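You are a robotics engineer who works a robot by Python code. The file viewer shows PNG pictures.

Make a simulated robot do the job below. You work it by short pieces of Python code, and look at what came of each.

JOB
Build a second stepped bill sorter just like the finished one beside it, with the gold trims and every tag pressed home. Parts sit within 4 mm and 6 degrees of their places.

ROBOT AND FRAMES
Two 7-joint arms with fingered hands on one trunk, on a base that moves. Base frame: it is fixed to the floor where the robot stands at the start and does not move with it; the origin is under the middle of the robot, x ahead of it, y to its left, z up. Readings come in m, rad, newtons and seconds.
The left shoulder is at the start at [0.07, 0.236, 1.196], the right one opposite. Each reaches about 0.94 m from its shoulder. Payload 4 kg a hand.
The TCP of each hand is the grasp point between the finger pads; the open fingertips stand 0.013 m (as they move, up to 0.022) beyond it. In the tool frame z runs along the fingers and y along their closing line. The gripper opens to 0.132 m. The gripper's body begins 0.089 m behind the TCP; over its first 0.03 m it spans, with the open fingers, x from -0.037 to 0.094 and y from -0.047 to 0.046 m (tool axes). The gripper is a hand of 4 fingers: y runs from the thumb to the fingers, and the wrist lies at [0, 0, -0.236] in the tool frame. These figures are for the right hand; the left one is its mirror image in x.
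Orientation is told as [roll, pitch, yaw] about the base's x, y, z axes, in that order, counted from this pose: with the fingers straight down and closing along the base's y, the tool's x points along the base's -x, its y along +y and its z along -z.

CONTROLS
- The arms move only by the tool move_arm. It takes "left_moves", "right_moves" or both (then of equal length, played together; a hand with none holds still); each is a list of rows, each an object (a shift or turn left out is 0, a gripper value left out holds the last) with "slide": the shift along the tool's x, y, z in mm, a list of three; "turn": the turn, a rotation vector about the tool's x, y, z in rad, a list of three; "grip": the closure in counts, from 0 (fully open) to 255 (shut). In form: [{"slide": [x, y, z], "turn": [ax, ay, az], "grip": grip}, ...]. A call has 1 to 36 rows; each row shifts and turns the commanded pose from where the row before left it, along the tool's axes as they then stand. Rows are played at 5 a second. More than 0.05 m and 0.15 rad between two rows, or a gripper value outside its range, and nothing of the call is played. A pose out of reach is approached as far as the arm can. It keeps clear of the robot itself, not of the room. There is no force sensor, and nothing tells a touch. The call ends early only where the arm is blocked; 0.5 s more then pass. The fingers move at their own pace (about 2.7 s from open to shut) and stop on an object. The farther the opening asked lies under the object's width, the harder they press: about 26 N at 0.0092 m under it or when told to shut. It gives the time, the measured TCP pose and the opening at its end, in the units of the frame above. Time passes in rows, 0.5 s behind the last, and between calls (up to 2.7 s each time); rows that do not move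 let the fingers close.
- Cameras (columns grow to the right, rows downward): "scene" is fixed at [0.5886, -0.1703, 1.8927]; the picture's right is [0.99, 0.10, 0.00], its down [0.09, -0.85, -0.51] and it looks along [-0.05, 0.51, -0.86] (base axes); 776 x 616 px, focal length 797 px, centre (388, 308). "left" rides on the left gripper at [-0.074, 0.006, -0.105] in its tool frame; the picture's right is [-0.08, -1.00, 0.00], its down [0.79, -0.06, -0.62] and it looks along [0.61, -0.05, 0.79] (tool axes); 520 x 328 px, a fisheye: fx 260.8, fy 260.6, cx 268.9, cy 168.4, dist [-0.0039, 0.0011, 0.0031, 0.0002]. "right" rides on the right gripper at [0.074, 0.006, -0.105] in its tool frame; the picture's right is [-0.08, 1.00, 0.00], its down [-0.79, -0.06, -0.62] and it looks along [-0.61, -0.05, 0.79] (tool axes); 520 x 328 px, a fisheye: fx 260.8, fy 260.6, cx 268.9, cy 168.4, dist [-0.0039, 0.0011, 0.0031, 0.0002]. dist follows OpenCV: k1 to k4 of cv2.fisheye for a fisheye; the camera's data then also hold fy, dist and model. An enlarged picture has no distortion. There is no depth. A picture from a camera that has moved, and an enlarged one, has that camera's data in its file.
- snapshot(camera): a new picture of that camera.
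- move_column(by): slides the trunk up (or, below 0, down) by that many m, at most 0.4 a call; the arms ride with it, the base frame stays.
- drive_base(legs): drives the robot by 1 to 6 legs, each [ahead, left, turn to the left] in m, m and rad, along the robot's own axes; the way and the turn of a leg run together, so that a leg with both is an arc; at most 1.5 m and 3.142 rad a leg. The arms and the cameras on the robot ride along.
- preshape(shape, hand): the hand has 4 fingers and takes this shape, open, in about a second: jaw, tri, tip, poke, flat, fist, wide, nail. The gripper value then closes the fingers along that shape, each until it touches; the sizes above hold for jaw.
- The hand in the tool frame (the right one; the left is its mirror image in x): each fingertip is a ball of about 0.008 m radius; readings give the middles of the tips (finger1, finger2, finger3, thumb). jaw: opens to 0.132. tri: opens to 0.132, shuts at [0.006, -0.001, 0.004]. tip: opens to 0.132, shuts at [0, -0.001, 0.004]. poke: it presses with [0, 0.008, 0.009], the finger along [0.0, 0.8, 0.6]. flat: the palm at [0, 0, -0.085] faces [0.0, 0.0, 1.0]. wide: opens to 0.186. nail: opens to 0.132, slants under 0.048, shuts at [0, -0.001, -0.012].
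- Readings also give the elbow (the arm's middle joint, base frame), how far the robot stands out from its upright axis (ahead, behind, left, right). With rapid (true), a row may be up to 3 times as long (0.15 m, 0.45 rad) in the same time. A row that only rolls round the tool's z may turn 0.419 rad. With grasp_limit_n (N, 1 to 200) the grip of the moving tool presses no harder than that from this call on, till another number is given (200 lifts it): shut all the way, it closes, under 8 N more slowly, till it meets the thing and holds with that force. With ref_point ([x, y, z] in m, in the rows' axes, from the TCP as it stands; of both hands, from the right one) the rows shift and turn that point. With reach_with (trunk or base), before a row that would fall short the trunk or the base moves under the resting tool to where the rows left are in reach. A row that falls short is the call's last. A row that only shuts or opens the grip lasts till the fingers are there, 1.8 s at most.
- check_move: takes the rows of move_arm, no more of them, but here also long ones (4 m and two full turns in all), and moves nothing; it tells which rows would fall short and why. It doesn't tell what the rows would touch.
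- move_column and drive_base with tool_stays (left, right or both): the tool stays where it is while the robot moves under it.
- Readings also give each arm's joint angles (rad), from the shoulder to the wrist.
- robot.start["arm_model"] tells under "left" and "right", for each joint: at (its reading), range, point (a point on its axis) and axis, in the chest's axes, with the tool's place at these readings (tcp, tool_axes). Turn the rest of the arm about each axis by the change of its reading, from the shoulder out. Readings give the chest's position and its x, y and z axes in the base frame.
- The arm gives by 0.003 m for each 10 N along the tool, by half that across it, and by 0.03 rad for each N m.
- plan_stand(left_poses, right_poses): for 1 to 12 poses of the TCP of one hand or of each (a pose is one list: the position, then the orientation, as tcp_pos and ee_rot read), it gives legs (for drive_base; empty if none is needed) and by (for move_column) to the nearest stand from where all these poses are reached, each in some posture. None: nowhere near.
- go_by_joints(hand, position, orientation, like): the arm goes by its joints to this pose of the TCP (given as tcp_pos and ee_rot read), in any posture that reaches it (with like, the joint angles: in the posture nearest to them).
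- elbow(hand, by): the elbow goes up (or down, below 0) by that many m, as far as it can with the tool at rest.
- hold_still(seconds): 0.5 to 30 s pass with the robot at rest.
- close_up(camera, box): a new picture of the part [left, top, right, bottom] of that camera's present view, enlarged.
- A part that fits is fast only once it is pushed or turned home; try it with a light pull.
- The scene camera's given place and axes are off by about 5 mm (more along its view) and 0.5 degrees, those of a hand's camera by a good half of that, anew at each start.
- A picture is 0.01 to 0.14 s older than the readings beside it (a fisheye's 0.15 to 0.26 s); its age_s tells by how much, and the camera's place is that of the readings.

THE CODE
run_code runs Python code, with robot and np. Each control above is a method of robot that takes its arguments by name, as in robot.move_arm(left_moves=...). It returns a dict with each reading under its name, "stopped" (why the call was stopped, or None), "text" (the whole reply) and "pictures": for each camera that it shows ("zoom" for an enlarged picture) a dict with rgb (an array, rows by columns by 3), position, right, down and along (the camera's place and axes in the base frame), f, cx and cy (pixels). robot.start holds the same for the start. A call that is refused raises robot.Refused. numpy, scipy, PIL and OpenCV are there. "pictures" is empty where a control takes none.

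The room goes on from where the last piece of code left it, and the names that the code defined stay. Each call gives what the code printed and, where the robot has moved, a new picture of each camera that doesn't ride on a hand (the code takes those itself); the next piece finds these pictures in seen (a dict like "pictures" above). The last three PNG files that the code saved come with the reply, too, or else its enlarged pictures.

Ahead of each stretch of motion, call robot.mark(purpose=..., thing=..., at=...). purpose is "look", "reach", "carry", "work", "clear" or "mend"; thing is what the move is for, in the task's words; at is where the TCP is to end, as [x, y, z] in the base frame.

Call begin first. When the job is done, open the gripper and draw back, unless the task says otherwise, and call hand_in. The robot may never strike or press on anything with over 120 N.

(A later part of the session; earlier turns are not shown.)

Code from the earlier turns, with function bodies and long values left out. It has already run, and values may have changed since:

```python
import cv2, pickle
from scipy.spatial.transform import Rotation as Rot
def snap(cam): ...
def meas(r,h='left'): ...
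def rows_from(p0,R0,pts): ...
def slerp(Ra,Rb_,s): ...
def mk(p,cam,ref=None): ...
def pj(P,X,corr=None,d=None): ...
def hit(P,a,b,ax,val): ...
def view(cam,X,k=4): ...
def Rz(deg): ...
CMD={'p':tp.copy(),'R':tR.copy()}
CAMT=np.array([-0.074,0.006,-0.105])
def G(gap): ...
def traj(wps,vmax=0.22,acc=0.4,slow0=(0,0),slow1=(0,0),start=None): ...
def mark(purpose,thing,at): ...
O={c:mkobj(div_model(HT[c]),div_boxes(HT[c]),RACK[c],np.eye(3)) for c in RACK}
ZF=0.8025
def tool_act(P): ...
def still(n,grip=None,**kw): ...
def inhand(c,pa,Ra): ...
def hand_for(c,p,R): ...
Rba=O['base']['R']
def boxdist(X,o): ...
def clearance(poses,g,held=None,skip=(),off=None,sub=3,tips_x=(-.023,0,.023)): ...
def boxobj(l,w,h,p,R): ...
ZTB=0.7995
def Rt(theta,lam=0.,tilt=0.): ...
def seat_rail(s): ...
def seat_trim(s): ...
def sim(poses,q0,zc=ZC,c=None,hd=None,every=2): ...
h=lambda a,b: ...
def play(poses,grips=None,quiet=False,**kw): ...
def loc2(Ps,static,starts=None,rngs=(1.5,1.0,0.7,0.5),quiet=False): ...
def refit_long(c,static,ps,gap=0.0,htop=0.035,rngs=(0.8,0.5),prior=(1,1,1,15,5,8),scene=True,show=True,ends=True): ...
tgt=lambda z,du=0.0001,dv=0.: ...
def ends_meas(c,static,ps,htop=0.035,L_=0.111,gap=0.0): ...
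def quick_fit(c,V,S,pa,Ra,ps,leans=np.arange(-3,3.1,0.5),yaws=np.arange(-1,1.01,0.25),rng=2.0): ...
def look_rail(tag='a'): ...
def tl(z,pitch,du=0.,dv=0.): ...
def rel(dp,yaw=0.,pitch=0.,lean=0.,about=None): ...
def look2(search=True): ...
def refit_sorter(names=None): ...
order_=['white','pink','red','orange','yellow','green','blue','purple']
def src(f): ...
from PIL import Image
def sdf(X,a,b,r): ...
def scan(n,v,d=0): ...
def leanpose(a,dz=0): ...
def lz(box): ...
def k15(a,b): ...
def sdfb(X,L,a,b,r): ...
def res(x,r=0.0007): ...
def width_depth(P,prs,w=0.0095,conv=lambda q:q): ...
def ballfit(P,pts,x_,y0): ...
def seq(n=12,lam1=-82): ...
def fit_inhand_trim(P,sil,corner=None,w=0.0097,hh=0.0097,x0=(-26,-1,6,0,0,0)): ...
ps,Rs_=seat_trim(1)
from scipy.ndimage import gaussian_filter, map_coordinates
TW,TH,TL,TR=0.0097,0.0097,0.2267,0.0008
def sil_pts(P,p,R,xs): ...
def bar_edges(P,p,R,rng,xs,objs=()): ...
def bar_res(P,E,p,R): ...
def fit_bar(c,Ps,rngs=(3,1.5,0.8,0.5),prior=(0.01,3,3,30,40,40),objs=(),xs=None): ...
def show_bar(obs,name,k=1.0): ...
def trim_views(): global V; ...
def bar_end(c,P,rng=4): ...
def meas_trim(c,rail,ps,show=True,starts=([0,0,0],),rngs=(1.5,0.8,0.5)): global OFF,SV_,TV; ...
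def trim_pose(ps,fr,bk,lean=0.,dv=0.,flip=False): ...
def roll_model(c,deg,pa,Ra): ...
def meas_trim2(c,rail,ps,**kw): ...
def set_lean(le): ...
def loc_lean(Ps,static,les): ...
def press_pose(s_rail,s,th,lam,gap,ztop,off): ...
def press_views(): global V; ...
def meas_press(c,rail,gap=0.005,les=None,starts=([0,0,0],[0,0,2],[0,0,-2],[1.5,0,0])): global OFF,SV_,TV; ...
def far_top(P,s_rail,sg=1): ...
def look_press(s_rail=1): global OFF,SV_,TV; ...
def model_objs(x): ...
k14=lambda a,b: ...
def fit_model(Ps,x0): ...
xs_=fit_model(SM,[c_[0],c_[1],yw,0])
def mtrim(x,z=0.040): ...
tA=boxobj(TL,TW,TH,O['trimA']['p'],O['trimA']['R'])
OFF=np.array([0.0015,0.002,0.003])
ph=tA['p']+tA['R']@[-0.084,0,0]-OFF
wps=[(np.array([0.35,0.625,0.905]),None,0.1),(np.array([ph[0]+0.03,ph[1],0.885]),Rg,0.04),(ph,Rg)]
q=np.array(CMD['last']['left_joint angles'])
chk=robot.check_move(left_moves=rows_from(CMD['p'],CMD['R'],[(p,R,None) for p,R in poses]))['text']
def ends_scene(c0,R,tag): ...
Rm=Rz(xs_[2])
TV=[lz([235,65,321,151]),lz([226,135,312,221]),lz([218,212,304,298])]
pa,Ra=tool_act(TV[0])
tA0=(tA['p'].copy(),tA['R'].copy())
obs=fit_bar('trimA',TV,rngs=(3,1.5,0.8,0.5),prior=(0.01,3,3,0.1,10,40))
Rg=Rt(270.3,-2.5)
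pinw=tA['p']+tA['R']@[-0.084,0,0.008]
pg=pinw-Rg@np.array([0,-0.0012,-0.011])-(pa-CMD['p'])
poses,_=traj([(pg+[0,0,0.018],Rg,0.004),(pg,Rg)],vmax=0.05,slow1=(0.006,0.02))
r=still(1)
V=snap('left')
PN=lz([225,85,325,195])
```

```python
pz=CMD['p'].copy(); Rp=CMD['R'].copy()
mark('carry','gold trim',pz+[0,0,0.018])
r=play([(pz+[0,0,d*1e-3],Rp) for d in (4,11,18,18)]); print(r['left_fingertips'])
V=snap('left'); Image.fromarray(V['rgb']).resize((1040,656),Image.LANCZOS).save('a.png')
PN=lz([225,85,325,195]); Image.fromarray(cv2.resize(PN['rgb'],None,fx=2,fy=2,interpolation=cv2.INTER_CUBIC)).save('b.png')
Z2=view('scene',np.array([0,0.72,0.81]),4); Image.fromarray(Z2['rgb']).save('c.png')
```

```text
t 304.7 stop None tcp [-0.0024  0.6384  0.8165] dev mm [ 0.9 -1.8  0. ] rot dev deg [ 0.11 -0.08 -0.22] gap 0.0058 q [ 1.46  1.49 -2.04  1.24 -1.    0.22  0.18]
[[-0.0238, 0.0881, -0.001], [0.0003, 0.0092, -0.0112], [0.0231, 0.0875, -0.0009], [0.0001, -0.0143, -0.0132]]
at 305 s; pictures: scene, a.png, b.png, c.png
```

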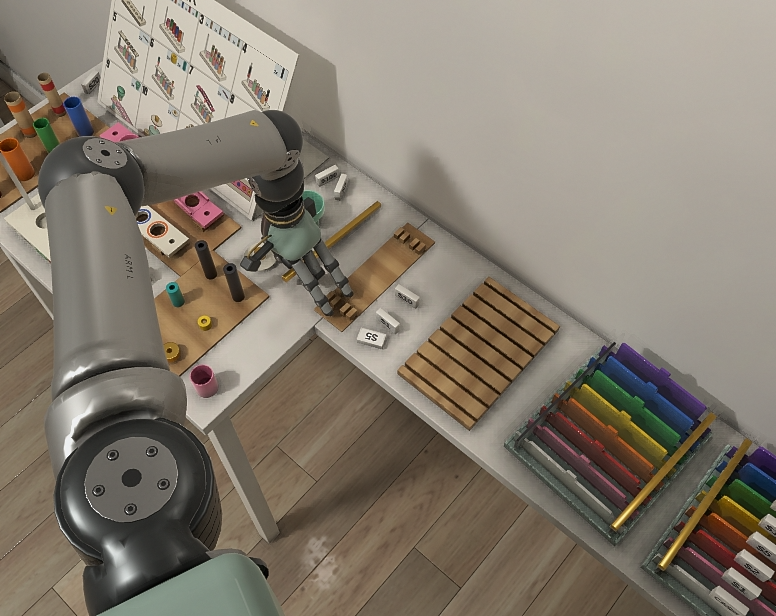

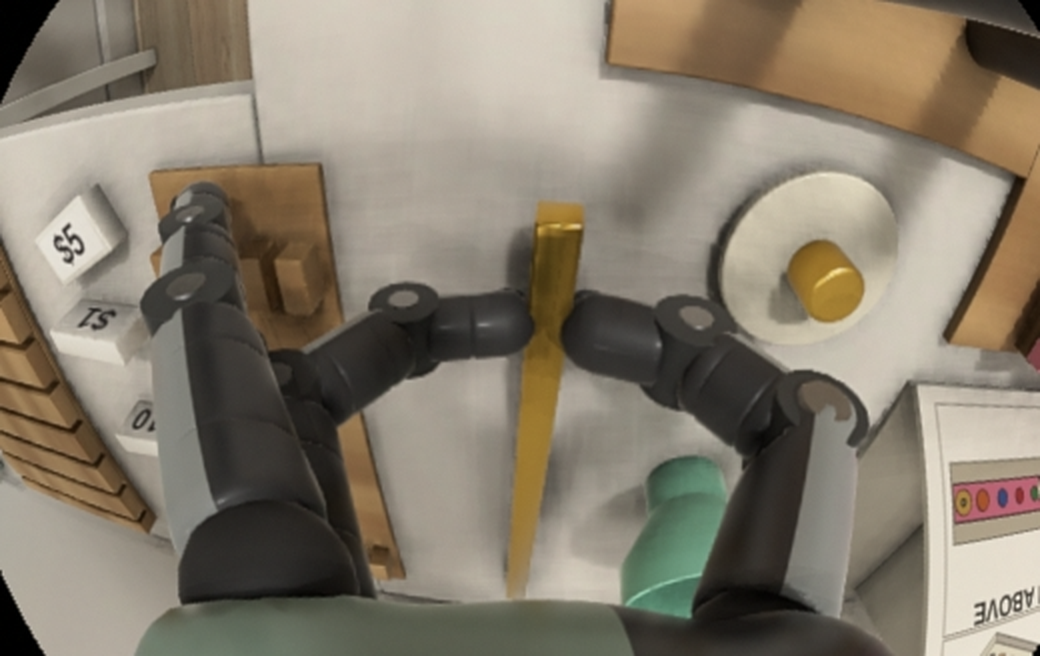

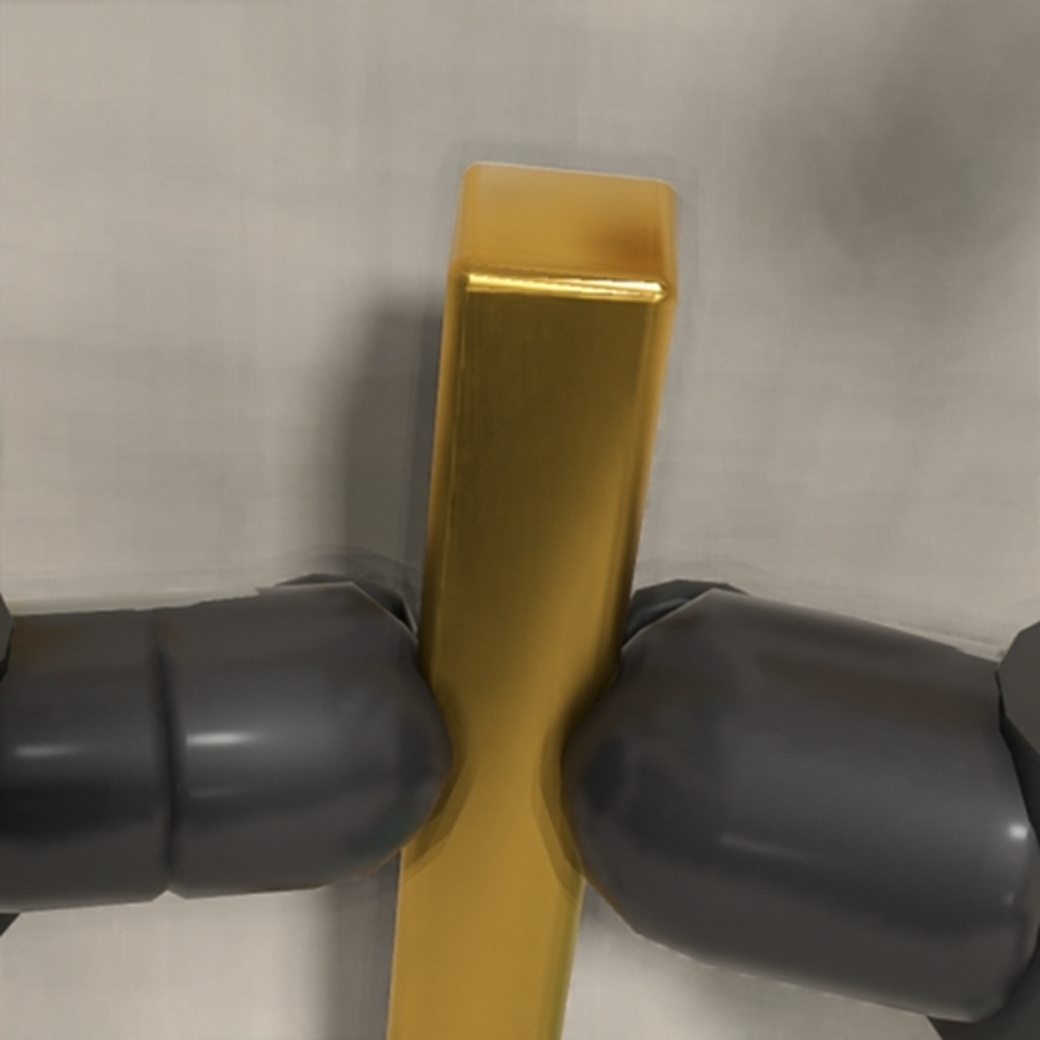

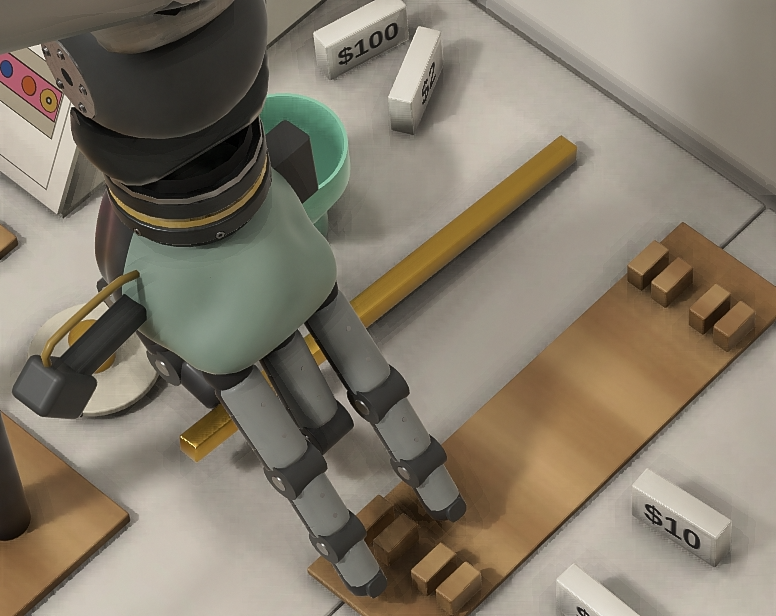

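```python
PV=mk(V,'left'); PV['d']=np.r_[PV['Rs'].T@(CMD['p']+np.array([0.002,0.001,0.002])+CMD['R']@CAMT-PV['C']),np.zeros(3)]
print('table edge',[np.round(hit(PV,*h(*q_),2,ZTB),4) for q_ in [(250,10),(252,80)]])
Sx=mk(snap('scene'),'scene'); print([np.round(hit(Sx,*q_,2,ZTB),4) for q_ in [(300,339),(260,377),(208,428)]])
pz=CMD['p'].copy(); pe=np.array([0.121,0.484,0.7995]); Re=Rt(315,-2.5)
wps=[(pz+[0.003,-0.004,0.014],None,0.008),(np.r_[pe[:2],0.825],Re,0.012),(pe,Re)]
poses,fr=traj(wps,vmax=0.12,acc=0.25,slow1=(0.008,0.025))
def nail_spheres():
    S=[]
    def chain(ch,rs):
        for i in range(len(ch)-1):
            for s in np.linspace(0,1,6): S.append(np.r_[np.array(ch[i])*(1-s)+np.array(ch[i+1])*s,rs[i]*(1-s)+rs[i+1]*s])
    chain([(0,.01,-.011),(0,.032,-.012),(0,.056,-.04),(0,.028,-.088)],[.008,.0085,.0095,.01])
    chain([(0,-.014,-.013),(0,-.036,-.014),(0,-.06,-.043),(0,-.03,-.085)],[.0095,.01,.0105,.012])
    for x_ in (-.023,.023): chain([(x_,.088,-.001),(x_,.086,-.022),(x_,.068,-.052),(x_,.028,-.088)],[.008,.0085,.0095,.01])
    S+=[[0,.008,-.112,.038],[0,-.008,-.112,.038],[-.078,.006,-.112,.02],[0,0,-.18,.04],[0,0,-.236,.042],[.045,0,-.135,.02]]
    return np.array(S)
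def clear_sph(poses,HS,skip=(),off=np.zeros(3)):
    worst={}
    seq=[poses[0]]+[(a[0]+(b[0]-a[0])*s,slerp(a[1],b[1],s)) for a,b in zip(poses[:-1],poses[1:]) for s in (1/3,2/3,1)]
    for p,R in seq:
        X=HS[:,:3]@R.T+p+off; worst['wall']=min(worst.get('wall',1),(0.874-X[:,1]-HS[:,3]).min())
        for c,o in O.items():
            if c in skip or not o['boxes']: continue
            worst[c]=min(worst.get(c,1),(boxdist(X,o)-HS[:,3]).min())
    return {k:round(float(v)*1e3,1) for k,v in worst.items() if v<0.012}
print(len(poses),clear_sph(poses,nail_spheres(),skip=['trimA']))
for p,R in poses[::2]: print(np.round(p,3),np.round((p+R@[0.197,0,0])[:2],3))
q=np.array(CMD['last']['left_joint angles']); q=sim(poses,q,every=4)
sim([(pe+[0,0,0.07],Rt(t,-3)) for t in range(315,130,-30)],q,every=1)
```

```text
table edge [array([0.0773, 0.5696, 0.7995]), array([0.0783, 0.5885, 0.7995])]
[array([0.0793, 0.5592, 0.7995]), array([0.0802, 0.4722, 0.7995]), array([0.0832, 0.3642, 0.7995])]
16 {'holder': 8.2, 'shelf': 9.6}
[-0.002  0.639  0.821] [-0.003  0.836]
[0.014 0.619 0.83 ] [-0.005  0.815]
[0.035 0.591 0.829] [-0.01   0.783]
[0.057 0.564 0.828] [-0.015  0.747]
[0.079 0.537 0.827] [-0.018  0.708]
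[0.101 0.51  0.826] [-0.019  0.666]
[0.12  0.485 0.819] [-0.018  0.625]
[0.121 0.484 0.803] [-0.018  0.623]
0 [-0.002  0.639  0.821] err 0.000 marg 0.37 [ 0.89  1.48 -1.37  1.2  -1.09  0.16  0.12] elbow [0.01 0.38 1.26]
4 [0.035 0.591 0.829] err 0.000 marg 0.62 [-0.09  1.7  -0.61  1.57 -0.84  0.17  0.63] elbow [0.   0.36 1.32]
8 [0.079 0.537 0.827] err 0.000 marg 0.65 [ 0.12  1.8  -0.93  1.86 -0.71  0.04  1.06] elbow [-0.    0.35  1.35]
12 [0.12  0.485 0.819] err 0.000 marg 0.44 [ 0.21  1.82 -1.09  2.07 -0.64 -0.13  1.41] elbow [-0.    0.34  1.35]
15 [0.121 0.484 0.8  ] err 0.000 marg 0.48 [ 0.17  1.77 -1.08  2.03 -0.62 -0.16  1.4 ] elbow [-0.    0.34  1.34]
0 [0.121 0.484 0.869] err 0.000 marg 0.35 [ 0.36  1.93 -1.13  2.16 -0.71 -0.07  1.45] elbow [-0.    0.31  1.39]
1 [0.121 0.484 0.869] err 0.000 marg 0.37 [ 0.32  1.93 -1.09  2.14 -0.72 -0.03  0.92] elbow [-0.    0.32  1.39]
2 [0.121 0.484 0.869] err 0.000 marg 0.39 [ 0.27  1.93 -1.04  2.13 -0.74 -0.    0.41] elbow [0.   0.32 1.39]
3 [0.121 0.484 0.869] err 0.000 marg 0.40 [ 0.2   1.92 -0.97  2.12 -0.77  0.01 -0.09] elbow [0.   0.33 1.39]
4 [0.121 0.484 0.869] err 0.000 marg 0.40 [ 0.14  1.92 -0.9   2.12 -0.79 -0.   -0.59] elbow [0.01 0.34 1.39]
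5 [0.121 0.484 0.869] err 0.000 marg 0.39 [ 0.1   1.91 -0.85  2.13 -0.81 -0.03 -1.09] elbow [0.01 0.34 1.39]
6 [0.121 0.484 0.869] err 0.000 marg 0.37 [ 0.07  1.92 -0.83  2.15 -0.81 -0.07 -1.6 ] elbow [0.01 0.35 1.39]
at 305 s; pictures: none, as the robot has not moved
```

```python
mark('carry','gold trim',pe)
r=play(poses+[poses[-1]]); print(r['left_fingertips'])
V=snap('left'); Image.fromarray(V['rgb']).resize((1040,656),Image.LANCZOS).save('a.png')
Z2=view('scene',np.array([0.06,0.54,0.81]),4); Image.fromarray(Z2['rgb']).save('c.png')
```

```text
t 308.5 stop None tcp [0.1206 0.4832 0.8006] dev mm [-0.4 -0.8  1.1] rot dev deg [ 0.01 -0.18 -0.29] gap 0.0058 q [ 1.54  1.81 -2.2   2.02 -0.91 -0.25  1.26]
[[-0.0238, 0.0881, -0.001], [0.0003, 0.0092, -0.0112], [0.0231, 0.0875, -0.0009], [0.0001, -0.0143, -0.0132]]
at 309 s; pictures: scene, a.png, c.png
```

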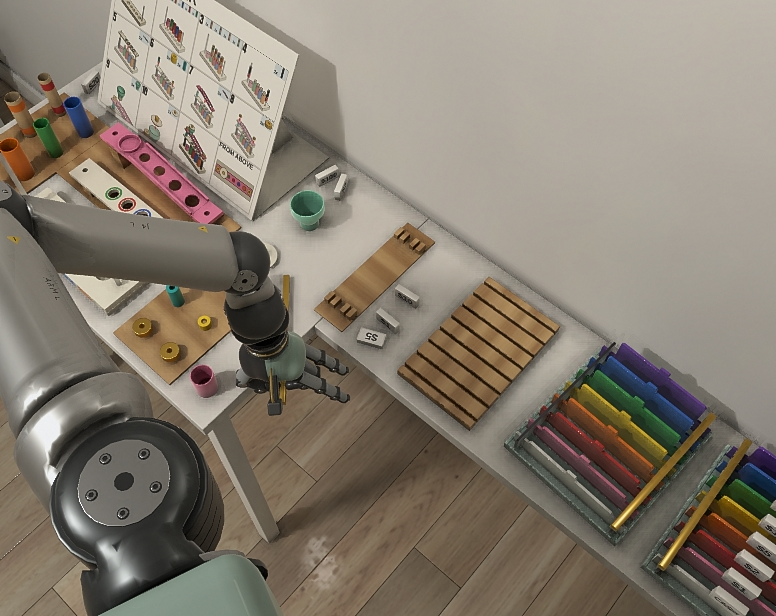

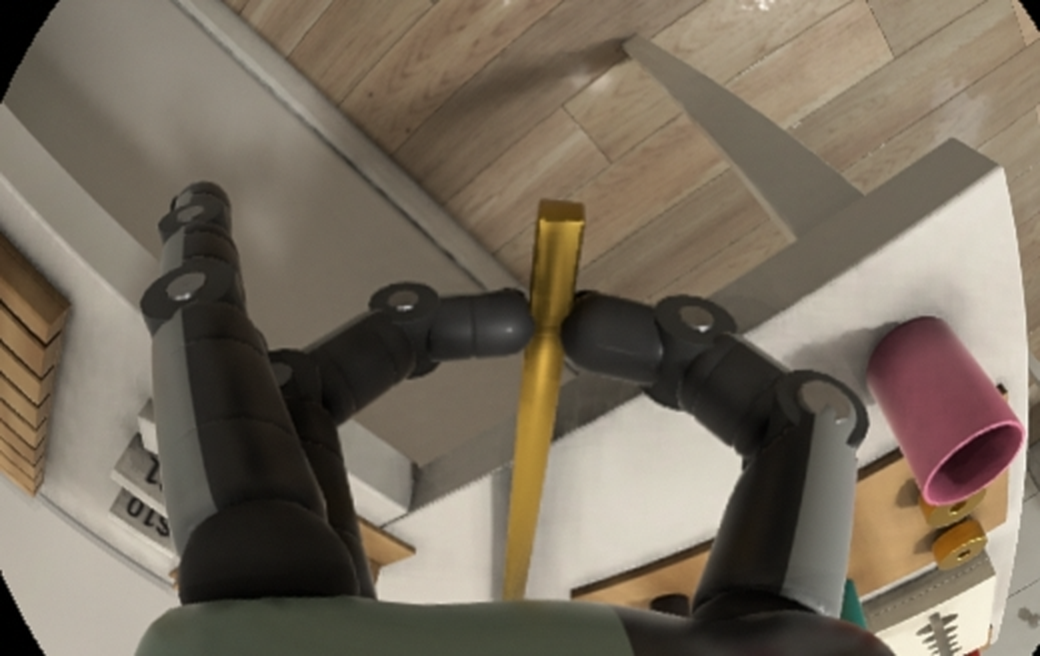

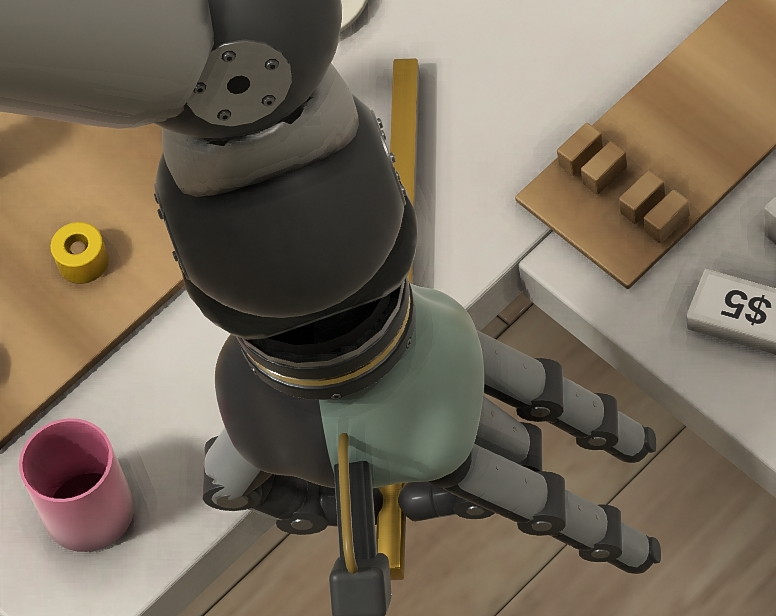

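```python
e1=hit(Z2,405,61,2,ZTB+TH); e0=hit(Z2,394,572,2,ZTB+TH); print(e0,e1,np.linalg.norm(e1-e0),'centre',(e0+e1)/2,np.degrees(np.arctan2(*(e1-e0)[1::-1])))
d_=(e1-e0)/np.linalg.norm(e1-e0); cA=e1-d_*0.1135; yA=np.degrees(np.arctan2(d_[1],d_[0])); assert cA[0]<0.070
tA['p']=np.r_[cA[:2],ZTB]; tA['R']=Rz(yA)
pz=CMD['p'].copy(); Rp=CMD['R'].copy()
mark('clear','gold trim',pz+[0,0,0.075])
poses,fr=traj([(pz+[0.003,0,0.075],None)],vmax=0.16,acc=0.4,slow0=(0.008,0.04))
r=play([(pz,Rp)]*3+poses,[G(0.024)]*3+[None]*len(poses))
r=robot.preshape(shape='jaw',hand='left'); CMD['last']=r
OFF=np.array([0.001,0.001,0.002]); Rg=Rt(yA,-3); ph=tA['p']+tA['R']@[-0.085,0,0]-OFF; ph[2]=0.829
p0=CMD['p'].copy()
wps=[(p0+[0.004,0,0.0],Rt(255,-3),0.0),(p0+[0.004,0,-0.003],Rt(195,-3),0.0),(np.r_[ph[:2],0.862],Rg,0.01),(ph,Rg)]
poses,fr=traj(wps,vmax=0.45,acc=0.6,slow1=(0.02,0.06))
print(len(poses),max(Rot.from_matrix(a[1].T@b[1]).magnitude() for a,b in zip(poses[:-1],poses[1:])),clearance(poses[:6],0.13),clearance(poses[6:],0.06))
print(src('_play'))
```

```text
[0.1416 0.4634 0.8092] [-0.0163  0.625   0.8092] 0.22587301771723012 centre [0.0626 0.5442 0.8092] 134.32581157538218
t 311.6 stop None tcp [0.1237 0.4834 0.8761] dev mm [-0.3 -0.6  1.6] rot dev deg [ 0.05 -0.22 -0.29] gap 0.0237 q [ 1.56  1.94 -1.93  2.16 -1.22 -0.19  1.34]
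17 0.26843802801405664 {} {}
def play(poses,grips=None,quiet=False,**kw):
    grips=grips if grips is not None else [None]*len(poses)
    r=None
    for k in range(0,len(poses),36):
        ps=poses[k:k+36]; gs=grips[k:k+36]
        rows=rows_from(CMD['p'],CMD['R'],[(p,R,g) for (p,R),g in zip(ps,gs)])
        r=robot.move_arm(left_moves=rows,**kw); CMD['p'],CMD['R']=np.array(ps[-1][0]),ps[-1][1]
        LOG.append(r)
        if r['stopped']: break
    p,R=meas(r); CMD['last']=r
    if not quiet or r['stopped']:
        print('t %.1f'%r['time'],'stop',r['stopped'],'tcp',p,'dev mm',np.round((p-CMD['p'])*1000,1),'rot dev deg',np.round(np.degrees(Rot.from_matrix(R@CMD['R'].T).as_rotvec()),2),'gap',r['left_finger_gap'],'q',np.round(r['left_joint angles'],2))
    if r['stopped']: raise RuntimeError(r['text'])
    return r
at 313 s; pictures: scene
```

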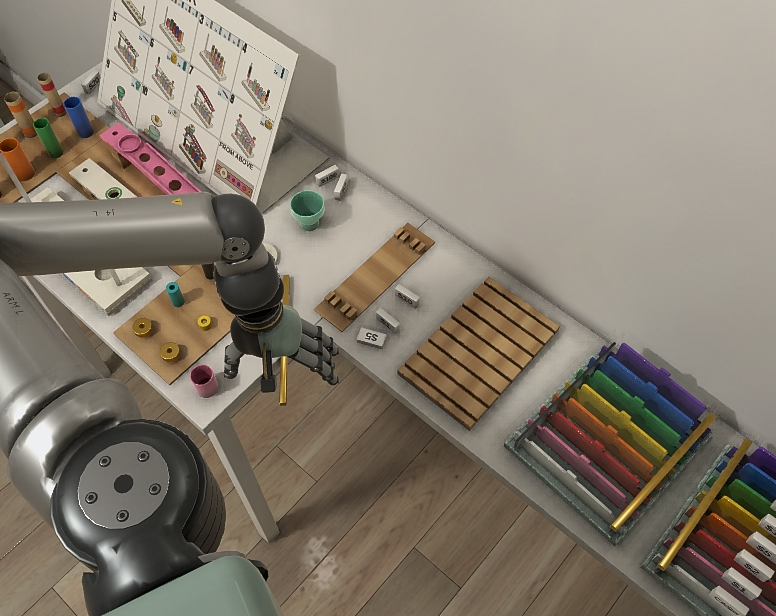

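```python
def spin_rows(p0,R0,p1,ang,n):
    out=[]
    for s in np.linspace(0,1,n+1)[1:]:
        e=0.5*(s*s*(3-2*s))+0.5*s; out.append((p0+(p1-p0)*e,R0@Rz(ang*e)))
    return out
R0=CMD['R'].copy()
sp=spin_rows(p0,R0,np.r_[ph[:2],0.866],165,9)
poses2,_=traj([(ph,Rg)],vmax=0.2,acc=0.4,slow1=(0.012,0.06),start=sp[-1])
poses=sp+poses2
print([round(Rot.from_matrix(a[1].T@b[1]).magnitude(),2) for a,b in zip([(p0,R0)]+poses[:-1],poses)],clearance(poses[:4],0.13),clearance(poses[4:],0.08))
mark('reach','gold trim',np.r_[ph[:2],0.81])
r=play(poses+[poses[-1]],[G(0.022)]*(len(poses)+1))
V=snap('left'); Image.fromarray(V['rgb']).resize((1040,656),Image.LANCZOS).save('a.png')
Z2=view('scene',np.array([0.06,0.54,0.81]),4); Image.fromarray(Z2['rgb']).save('c.png')
```

```text
[0.21, 0.29, 0.35, 0.39, 0.4, 0.39, 0.35, 0.29, 0.21, 0.02, 0.06, 0.09, 0.07, 0.04, 0.02] {} {}
t 316.2 stop None tcp [0.122  0.4808 0.83  ] dev mm [ 0.5 -1.2  1. ] rot dev deg [ 0.22 -0.14 -0.05] gap 0.0232 q [ 1.32  1.77 -1.89  2.08 -1.09 -0.23 -1.74]
at 316 s; pictures: scene, a.png, c.png
```

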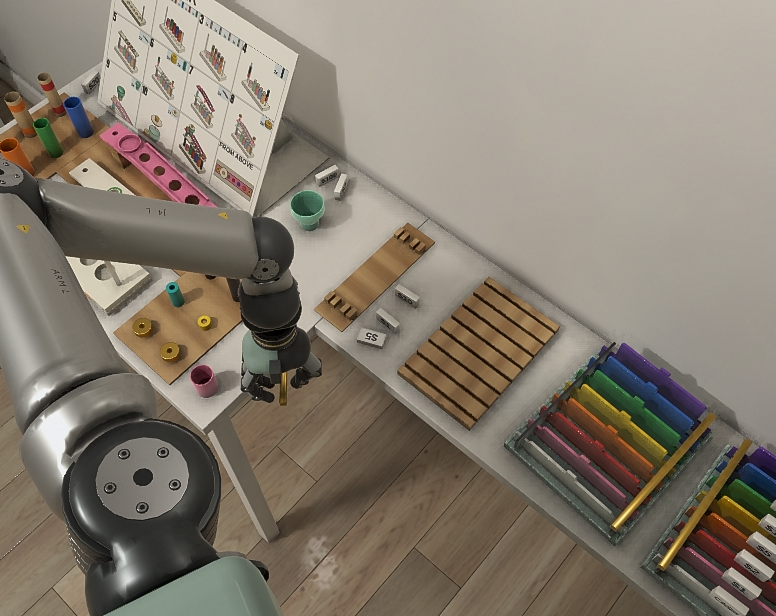

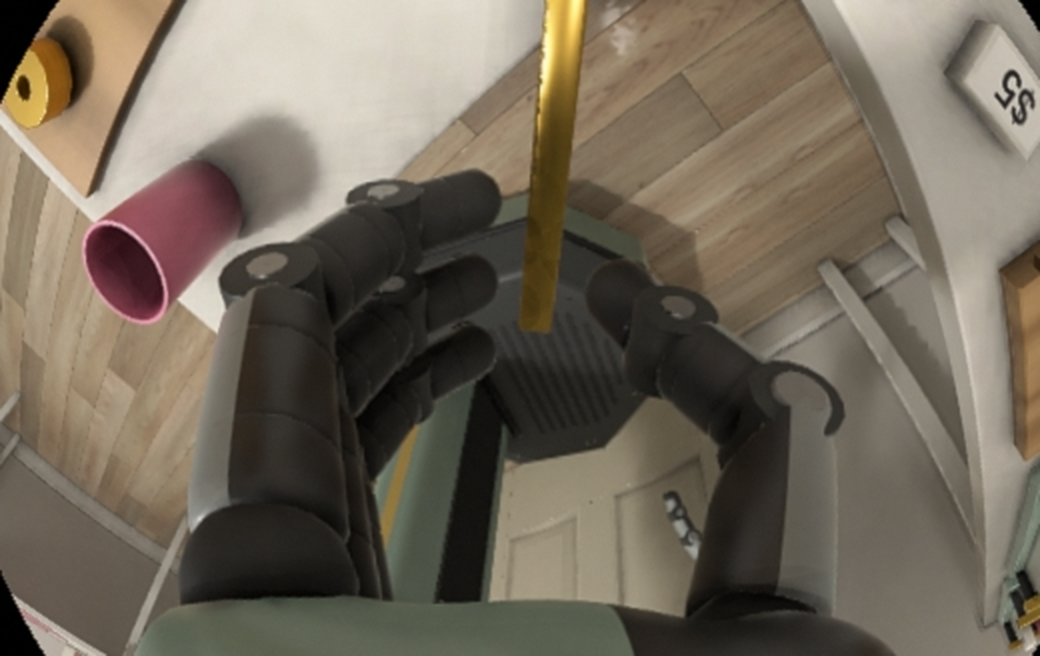

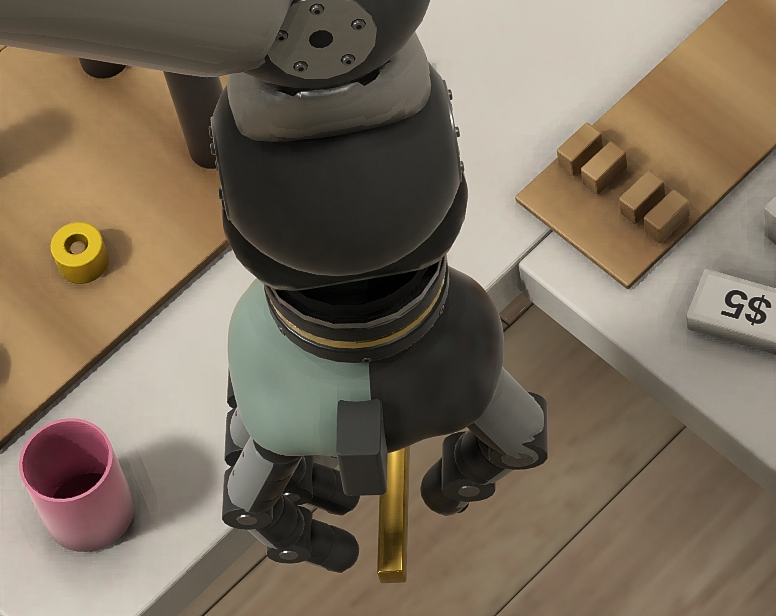

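```python
V=snap('left'); TV=[lz([232,2,318,88]),lz([226,90,312,176])]
for P in TV: P['d']=np.r_[P['Rs'].T@(CMD['p']+np.array([0.001,0.001,0.0028])+CMD['R']@CAMT-P['C']),np.zeros(3)]
pa,Ra=tool_act(TV[0]); tA0=(tA['p'].copy(),tA['R'].copy())
obs=fit_bar('trimA',TV,rngs=(3,1.5,0.8,0.5),prior=(0.01,3,3,0.1,5,40))
def bar_end_far(c,P,sg,rng=5):
    o=O[c]; R=o['R']; out=[]
    if 'sm' not in P: P['sm']=gaussian_filter(np.sqrt(P['rgb'].astype(np.float32)/255+0.02)*255,(0.9,0.9,0))
    for y in (-0.003,-0.0015,0,0.0015,0.003):
        ds=np.arange(-rng,rng,0.03)*1e-3; X=np.c_[sg*(TL/2-0.0002+ds),np.full(len(ds),y),np.full(len(ds),TH-0.0002)]@R.T+o['p']; q=pj(P,X)
        pr=np.stack([map_coordinates(P['sm'][...,k],[q[:,1],q[:,0]],order=1,mode='nearest') for k in range(3)],-1)
        ch=(pr[:,0]-pr[:,2])/(pr.sum(1)/3+20); g=-(ch[6:]-ch[:-6]); out.append(ds[g.argmax()+3])
    d=np.median(out); o['p']=o['p']+R[:,0]*sg*d; print('end shift',np.round(np.array(out)*1e3,2))
bar_end_far('trimA',TV[1],-1)
print('trim - model',np.round((tA['p']-tA0[0])*1e3,2),np.round(Rot.from_matrix(tA['R']).as_euler('xyz',degrees=True),2)); show_bar(obs,'a.png')
yA=Rot.from_matrix(tA['R']).as_euler('xyz',degrees=True)[2]; Rg=Rt(yA,-3)
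pg=tA['p']+tA['R']@[-0.0838,0,0.005]-Rg@np.array([0,-0.0012,0.005])-(pa-CMD['p']); print(pg,CMD['p'])
```

```text
bar [-0.   -0.64  1.27  0.   -0.08 -5.61] [(43, 0.02), (50, 0.04)]
end shift [-4.91 -4.91 -4.91 -4.91 -4.91]
trim - model [-2.61  4.31  1.27] [  0.  -0. 134.]
[0.1167 0.4857 0.8081] [0.1214 0.482  0.829 ]
at 316 s; pictures: a.png
```

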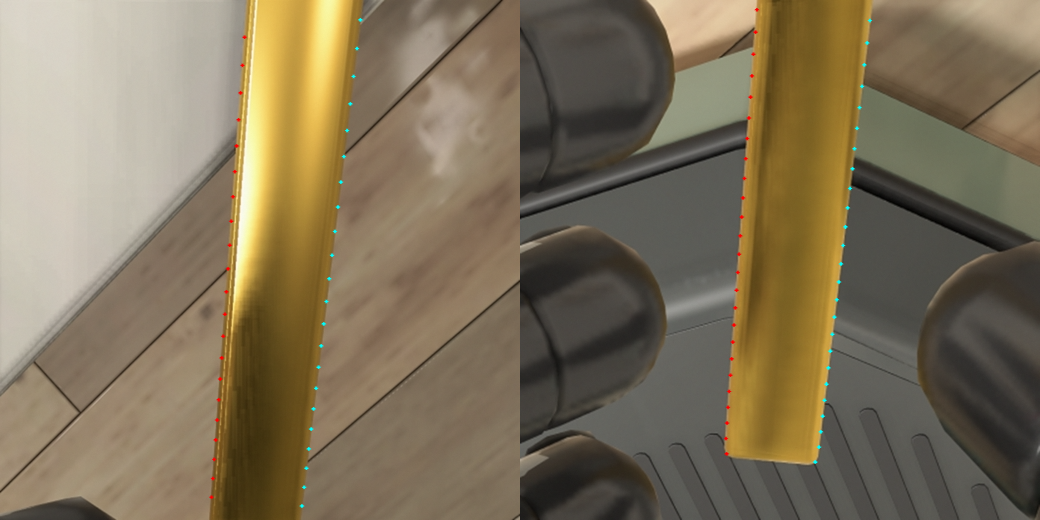

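```python
for zt in (ZTB+TH,tA['p'][2]+TH):
    X=hit(TV[1],250,461,2,zt); print(zt,X,'in tool',np.round(Ra.T@(X-pa)*1e3,1),'along',np.round(tA['R'].T@(X-tA['p'])*1e3,1))
Z2=view('scene',np.array([0.14,0.465,0.81]),8); Image.fromarray(Z2['rgb']).save('c.png'); print(pa, meas(r)[0], r['left_fingertips'])
print(pj(Z2,np.array([0.1416,0.4634,0.8092])), [pj(Z2,pa-[0,0,0.002]+Ra@np.array(t)) for t in r['left_fingertips']])
```

```text
0.8092 [0.1394 0.4662 0.8092] in tool [24.1 -1.  22.4] along [-113.8    0.     8.4]
0.8104726815792694 [0.1387 0.4669 0.8105] in tool [23.1 -1.  21.1] along [-112.8    0.1    9.7]
[0.1227 0.4835 0.8317] [0.122  0.4808 0.83  ] [[-0.0231, 0.019, 0.0055], [-0.0002, 0.0183, 0.0048], [0.0225, 0.019, 0.0044], [-0.0003, -0.0211, 0.0031]]
[387.6363 319.5577] [array([282.8058,  39.5606]), array([282.6752, 148.9334]), array([275.0055, 260.4669]), array([496.3447, 139.6725])]
at 316 s; pictures: c.png
```

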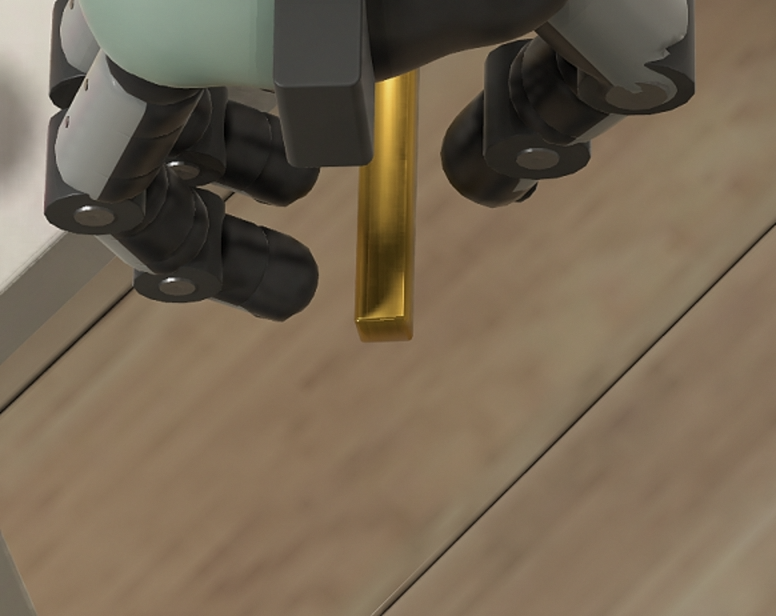

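```python
pg[2]=0.810; pg[:2]+=-tA['R'][:2,0]*0.0003
poses,_=traj([(pg+[0,0,0.012],Rg,0.004),(pg,Rg)],vmax=0.05)
print(clearance(poses,0.022,skip=['trimA'],off=np.array([0.002,0,0])))
mark('reach','gold trim',pg)
r=play(poses+[poses[-1]]*2,[None]*(len(poses)+1)+[255],grasp_limit_n=12)
r=still(1); print(r['left_fingertips'])
V=snap('left'); Image.fromarray(V['rgb']).resize((1040,656),Image.LANCZOS).save('a.png')
TV=[lz([232,2,318,88]),lz([226,110,312,196])]
for P in TV: P['d']=np.r_[P['Rs'].T@(CMD['p']+np.array([0.001,0.001,0.0028])+CMD['R']@CAMT-P['C']),np.zeros(3)]
pa,Ra=tool_act(TV[0]); obs=fit_bar('trimA',TV,rngs=(2,1.5,0.8,0.5),prior=(0.01,3,3,0.1,5,40)); bar_end_far('trimA',TV[1],-1); inhand('trimA',pa,Ra); show_bar(obs,'b.png')
Z2=view('scene',np.array([0.14,0.465,0.81]),8); Image.fromarray(Z2['rgb']).save('c.png')
```

```text
{'shelf': np.float64(3.1)}
t 318.3 stop None tcp [0.119  0.4842 0.8108] dev mm [ 2.1 -1.2  0.8] rot dev deg [ 0.14 -0.06 -0.13] gap 0.0075 q [ 1.29  1.73 -1.93  2.03 -1.02 -0.23 -1.77]
t 318.7 stop None tcp [0.1191 0.4843 0.8108] dev mm [ 2.2 -1.2  0.8] rot dev deg [ 0.17 -0.1  -0.24] gap 0.0065 q [ 1.29  1.73 -1.93  2.03 -1.02 -0.23 -1.77]
[[-0.0234, 0.0112, 0.0041], [-0.0013, 0.0095, 0.0052], [0.0225, 0.0087, 0.0048], [0.0004, -0.0136, 0.0031]]
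bar [ 0.   -0.23  0.22  0.   -0.12 30.5 ] [(37, 0.03), (44, 0.05)]
end shift [-0.83 -0.86 -0.86 -0.89 -0.47]
pinch in part [-85.2   1.3   7.4] rel rot [   1.93   -1.97 -178.16]
at 319 s; pictures: scene, a.png, b.png, c.png
```

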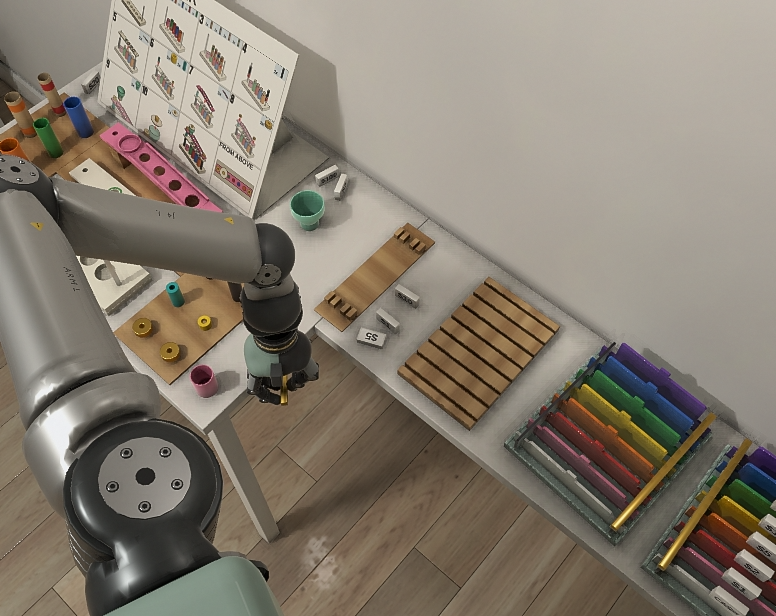

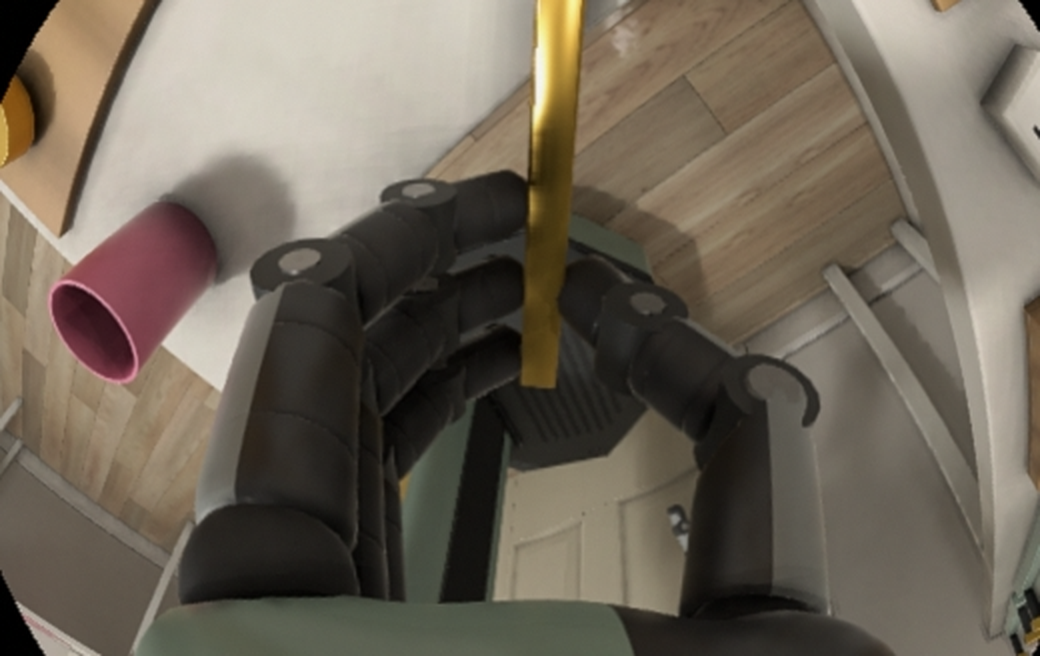

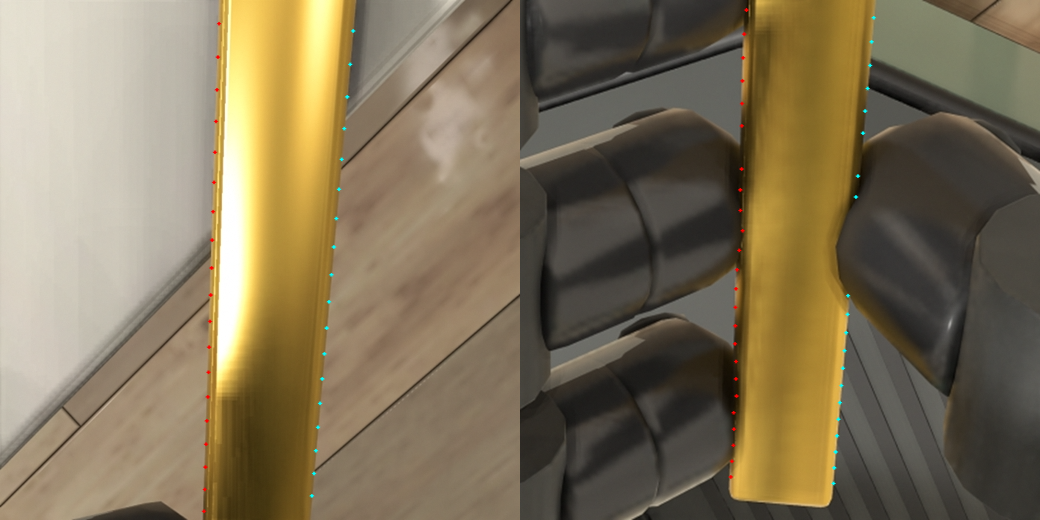

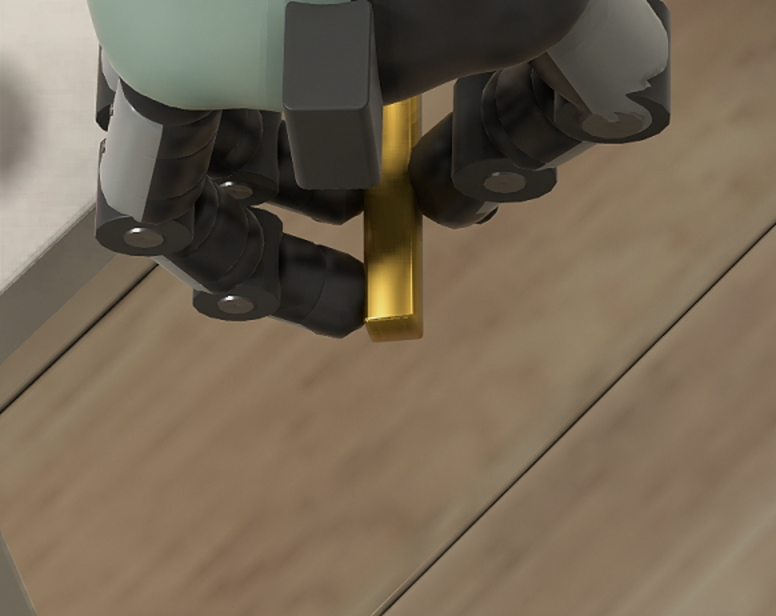

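```python
ps,_=seat_trim(-1); Rs_=Rba@Rz(90)
print(ps,O['railL']['p'])
OFF=np.array([0.0015,0.002,0.003])
ph,Rh=hand_for('trimA',ps+[0,0,0.016],Rs_); ph=ph-OFF; p0=CMD['p'].copy(); print(ph)
wps=[(p0+[0.005,0,0.06],None,0.035),(np.array([ph[0]-0.03,ph[1]-0.01,0.884]),Rh,0.03),(ph,Rh)]
poses,_=traj(wps,vmax=0.16,acc=0.25,slow0=(0.008,0.03),slow1=(0.012,0.05))
print(len(poses),clearance(poses[2:],0.006,held='trimA'))
q=np.array(CMD['last']['left_joint angles']); sim(poses,q,every=5)
mark('carry','gold trim',ph)
r=play(poses[:3]+[poses[2]]); print(r['left_fingertips'])
V=snap('left'); TV=[lz([232,2,318,88]),lz([226,110,312,196])]; Image.fromarray(np.hstack([P['rgb'] for P in TV])).save('a.png')
Z2=view('scene',np.array([0.06,0.54,0.81]),4); Image.fromarray(Z2['rgb']).save('c.png')
```

```text
[0.4491 0.7403 0.8425] [0.4489 0.741  0.8135]
[0.4399 0.6535 0.8674]
18 {'held-orange': np.float64(7.4), 'held-green': np.float64(7.3), 'held-purple': np.float64(7.3), 'held-blue': np.float64(7.5), 'held-yellow': np.float64(7.5)}
0 [0.117 0.485 0.814] err 0.000 marg 0.48 [ 0.02  1.77 -0.84  2.03 -0.79 -0.15 -1.68] elbow [0.   0.35 1.34]
5 [0.174 0.514 0.873] err 0.000 marg 0.37 [-0.31  1.87 -0.34  2.15 -0.91 -0.08 -1.61] elbow [0.02 0.38 1.37]
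10 [0.309 0.588 0.879] err 0.000 marg 0.17 [-0.98  2.27  0.34  2.03 -0.8   0.04 -1.63] elbow [0.15 0.5  1.4 ]
15 [0.428 0.649 0.874] err 0.005 marg 0.00 [-1.15  2.57  0.53  1.78 -0.76  0.19 -1.78] elbow [0.26 0.54 1.39]
17 [0.44  0.653 0.867] err 0.014 marg 0.00 [-1.15  2.57  0.53  1.78 -0.73  0.18 -1.77] elbow [0.26 0.54 1.39]
t 319.8 stop None tcp [0.12   0.4844 0.8336] dev mm [ 1.  -1.  -0.5] rot dev deg [ 0.13 -0.22 -0.07] gap 0.0065 q [ 1.31  1.77 -1.86  2.07 -1.11 -0.22 -1.75]
[[-0.0234, 0.0112, 0.0041], [-0.0013, 0.0095, 0.0052], [0.0225, 0.0087, 0.0048], [0.0004, -0.0136, 0.0031]]
at 320 s; pictures: scene, a.png, c.png
```

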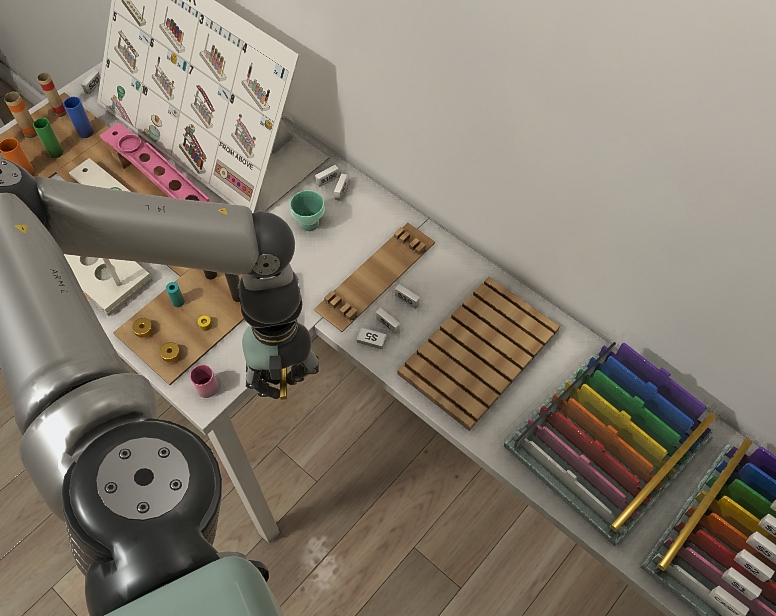

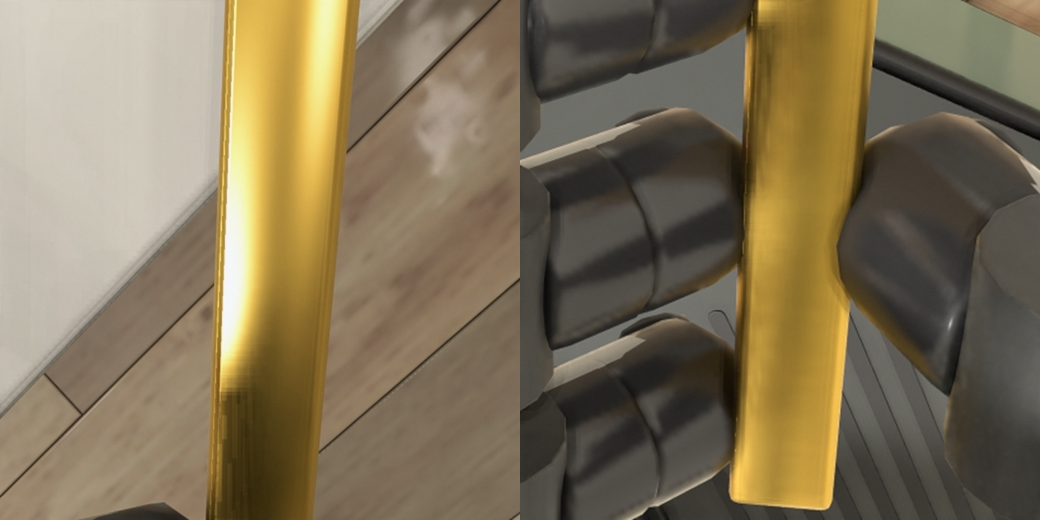

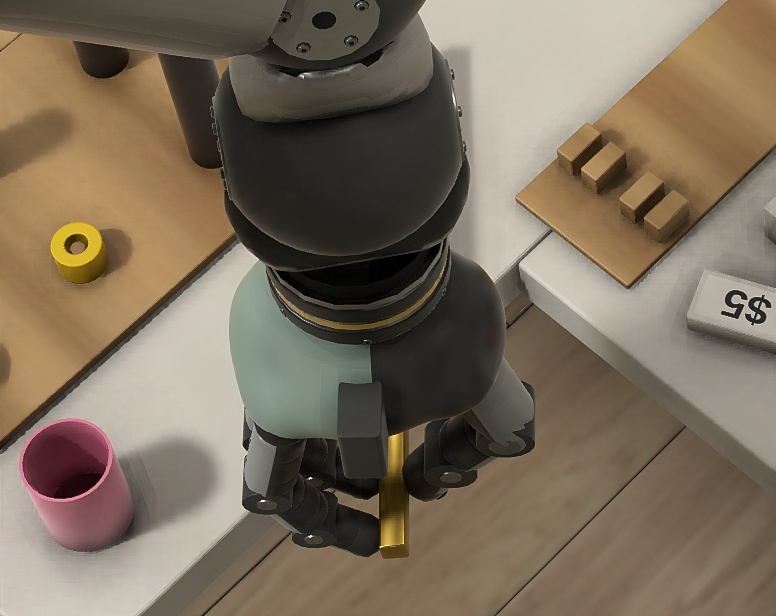

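```python
wps=[(p0+[0.008,0.002,0.06],None,0.025),(np.array([ph[0]-0.03,ph[1]-0.01,0.884]),Rh,0.03),(ph,Rh)]
poses,_=traj(wps,vmax=0.16,acc=0.25,slow1=(0.012,0.05))
print(len(poses),clearance(poses,0.006,held='trimA'))
chk=robot.check_move(left_moves=rows_from(CMD['p'],CMD['R'],[(p,R,None) for p,R in poses]))['text']; print(chk[:200])
assert 'every row' in chk
r=play(poses+[poses[-1]]); print(r['left_fingertips'])
V=snap('left'); Image.fromarray(V['rgb']).resize((1040,656),Image.LANCZOS).save('a.png')
Z2=view('scene',ps,4); Image.fromarray(Z2['rgb']).save('c.png')
```

```text
16 {'held-orange': np.float64(7.4), 'held-green': np.float64(7.3), 'held-purple': np.float64(7.3), 'held-blue': np.float64(7.5), 'held-yellow': np.float64(7.5)}
every row is in reach
left fingertips at the last pose, as now bent (base frame): [[0.744, 0.3, 0.864], [0.73, 0.282, 0.864], [0.715, 0.264, 0.863], [0.747, 0.267, 0.864]]
t 323.4 stop None tcp [0.4407 0.6531 0.8681] dev mm [ 0.7 -0.4  0.7] rot dev deg [ 0.24 -0.33  0.11] gap 0.0065 q [ 1.6   0.76 -1.96  1.67 -1.24 -0.04 -1.96]
[[-0.0234, 0.0112, 0.0041], [-0.0013, 0.0095, 0.0052], [0.0225, 0.0087, 0.0048], [0.0004, -0.0136, 0.0031]]
at 323 s; pictures: scene, a.png, c.png
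```

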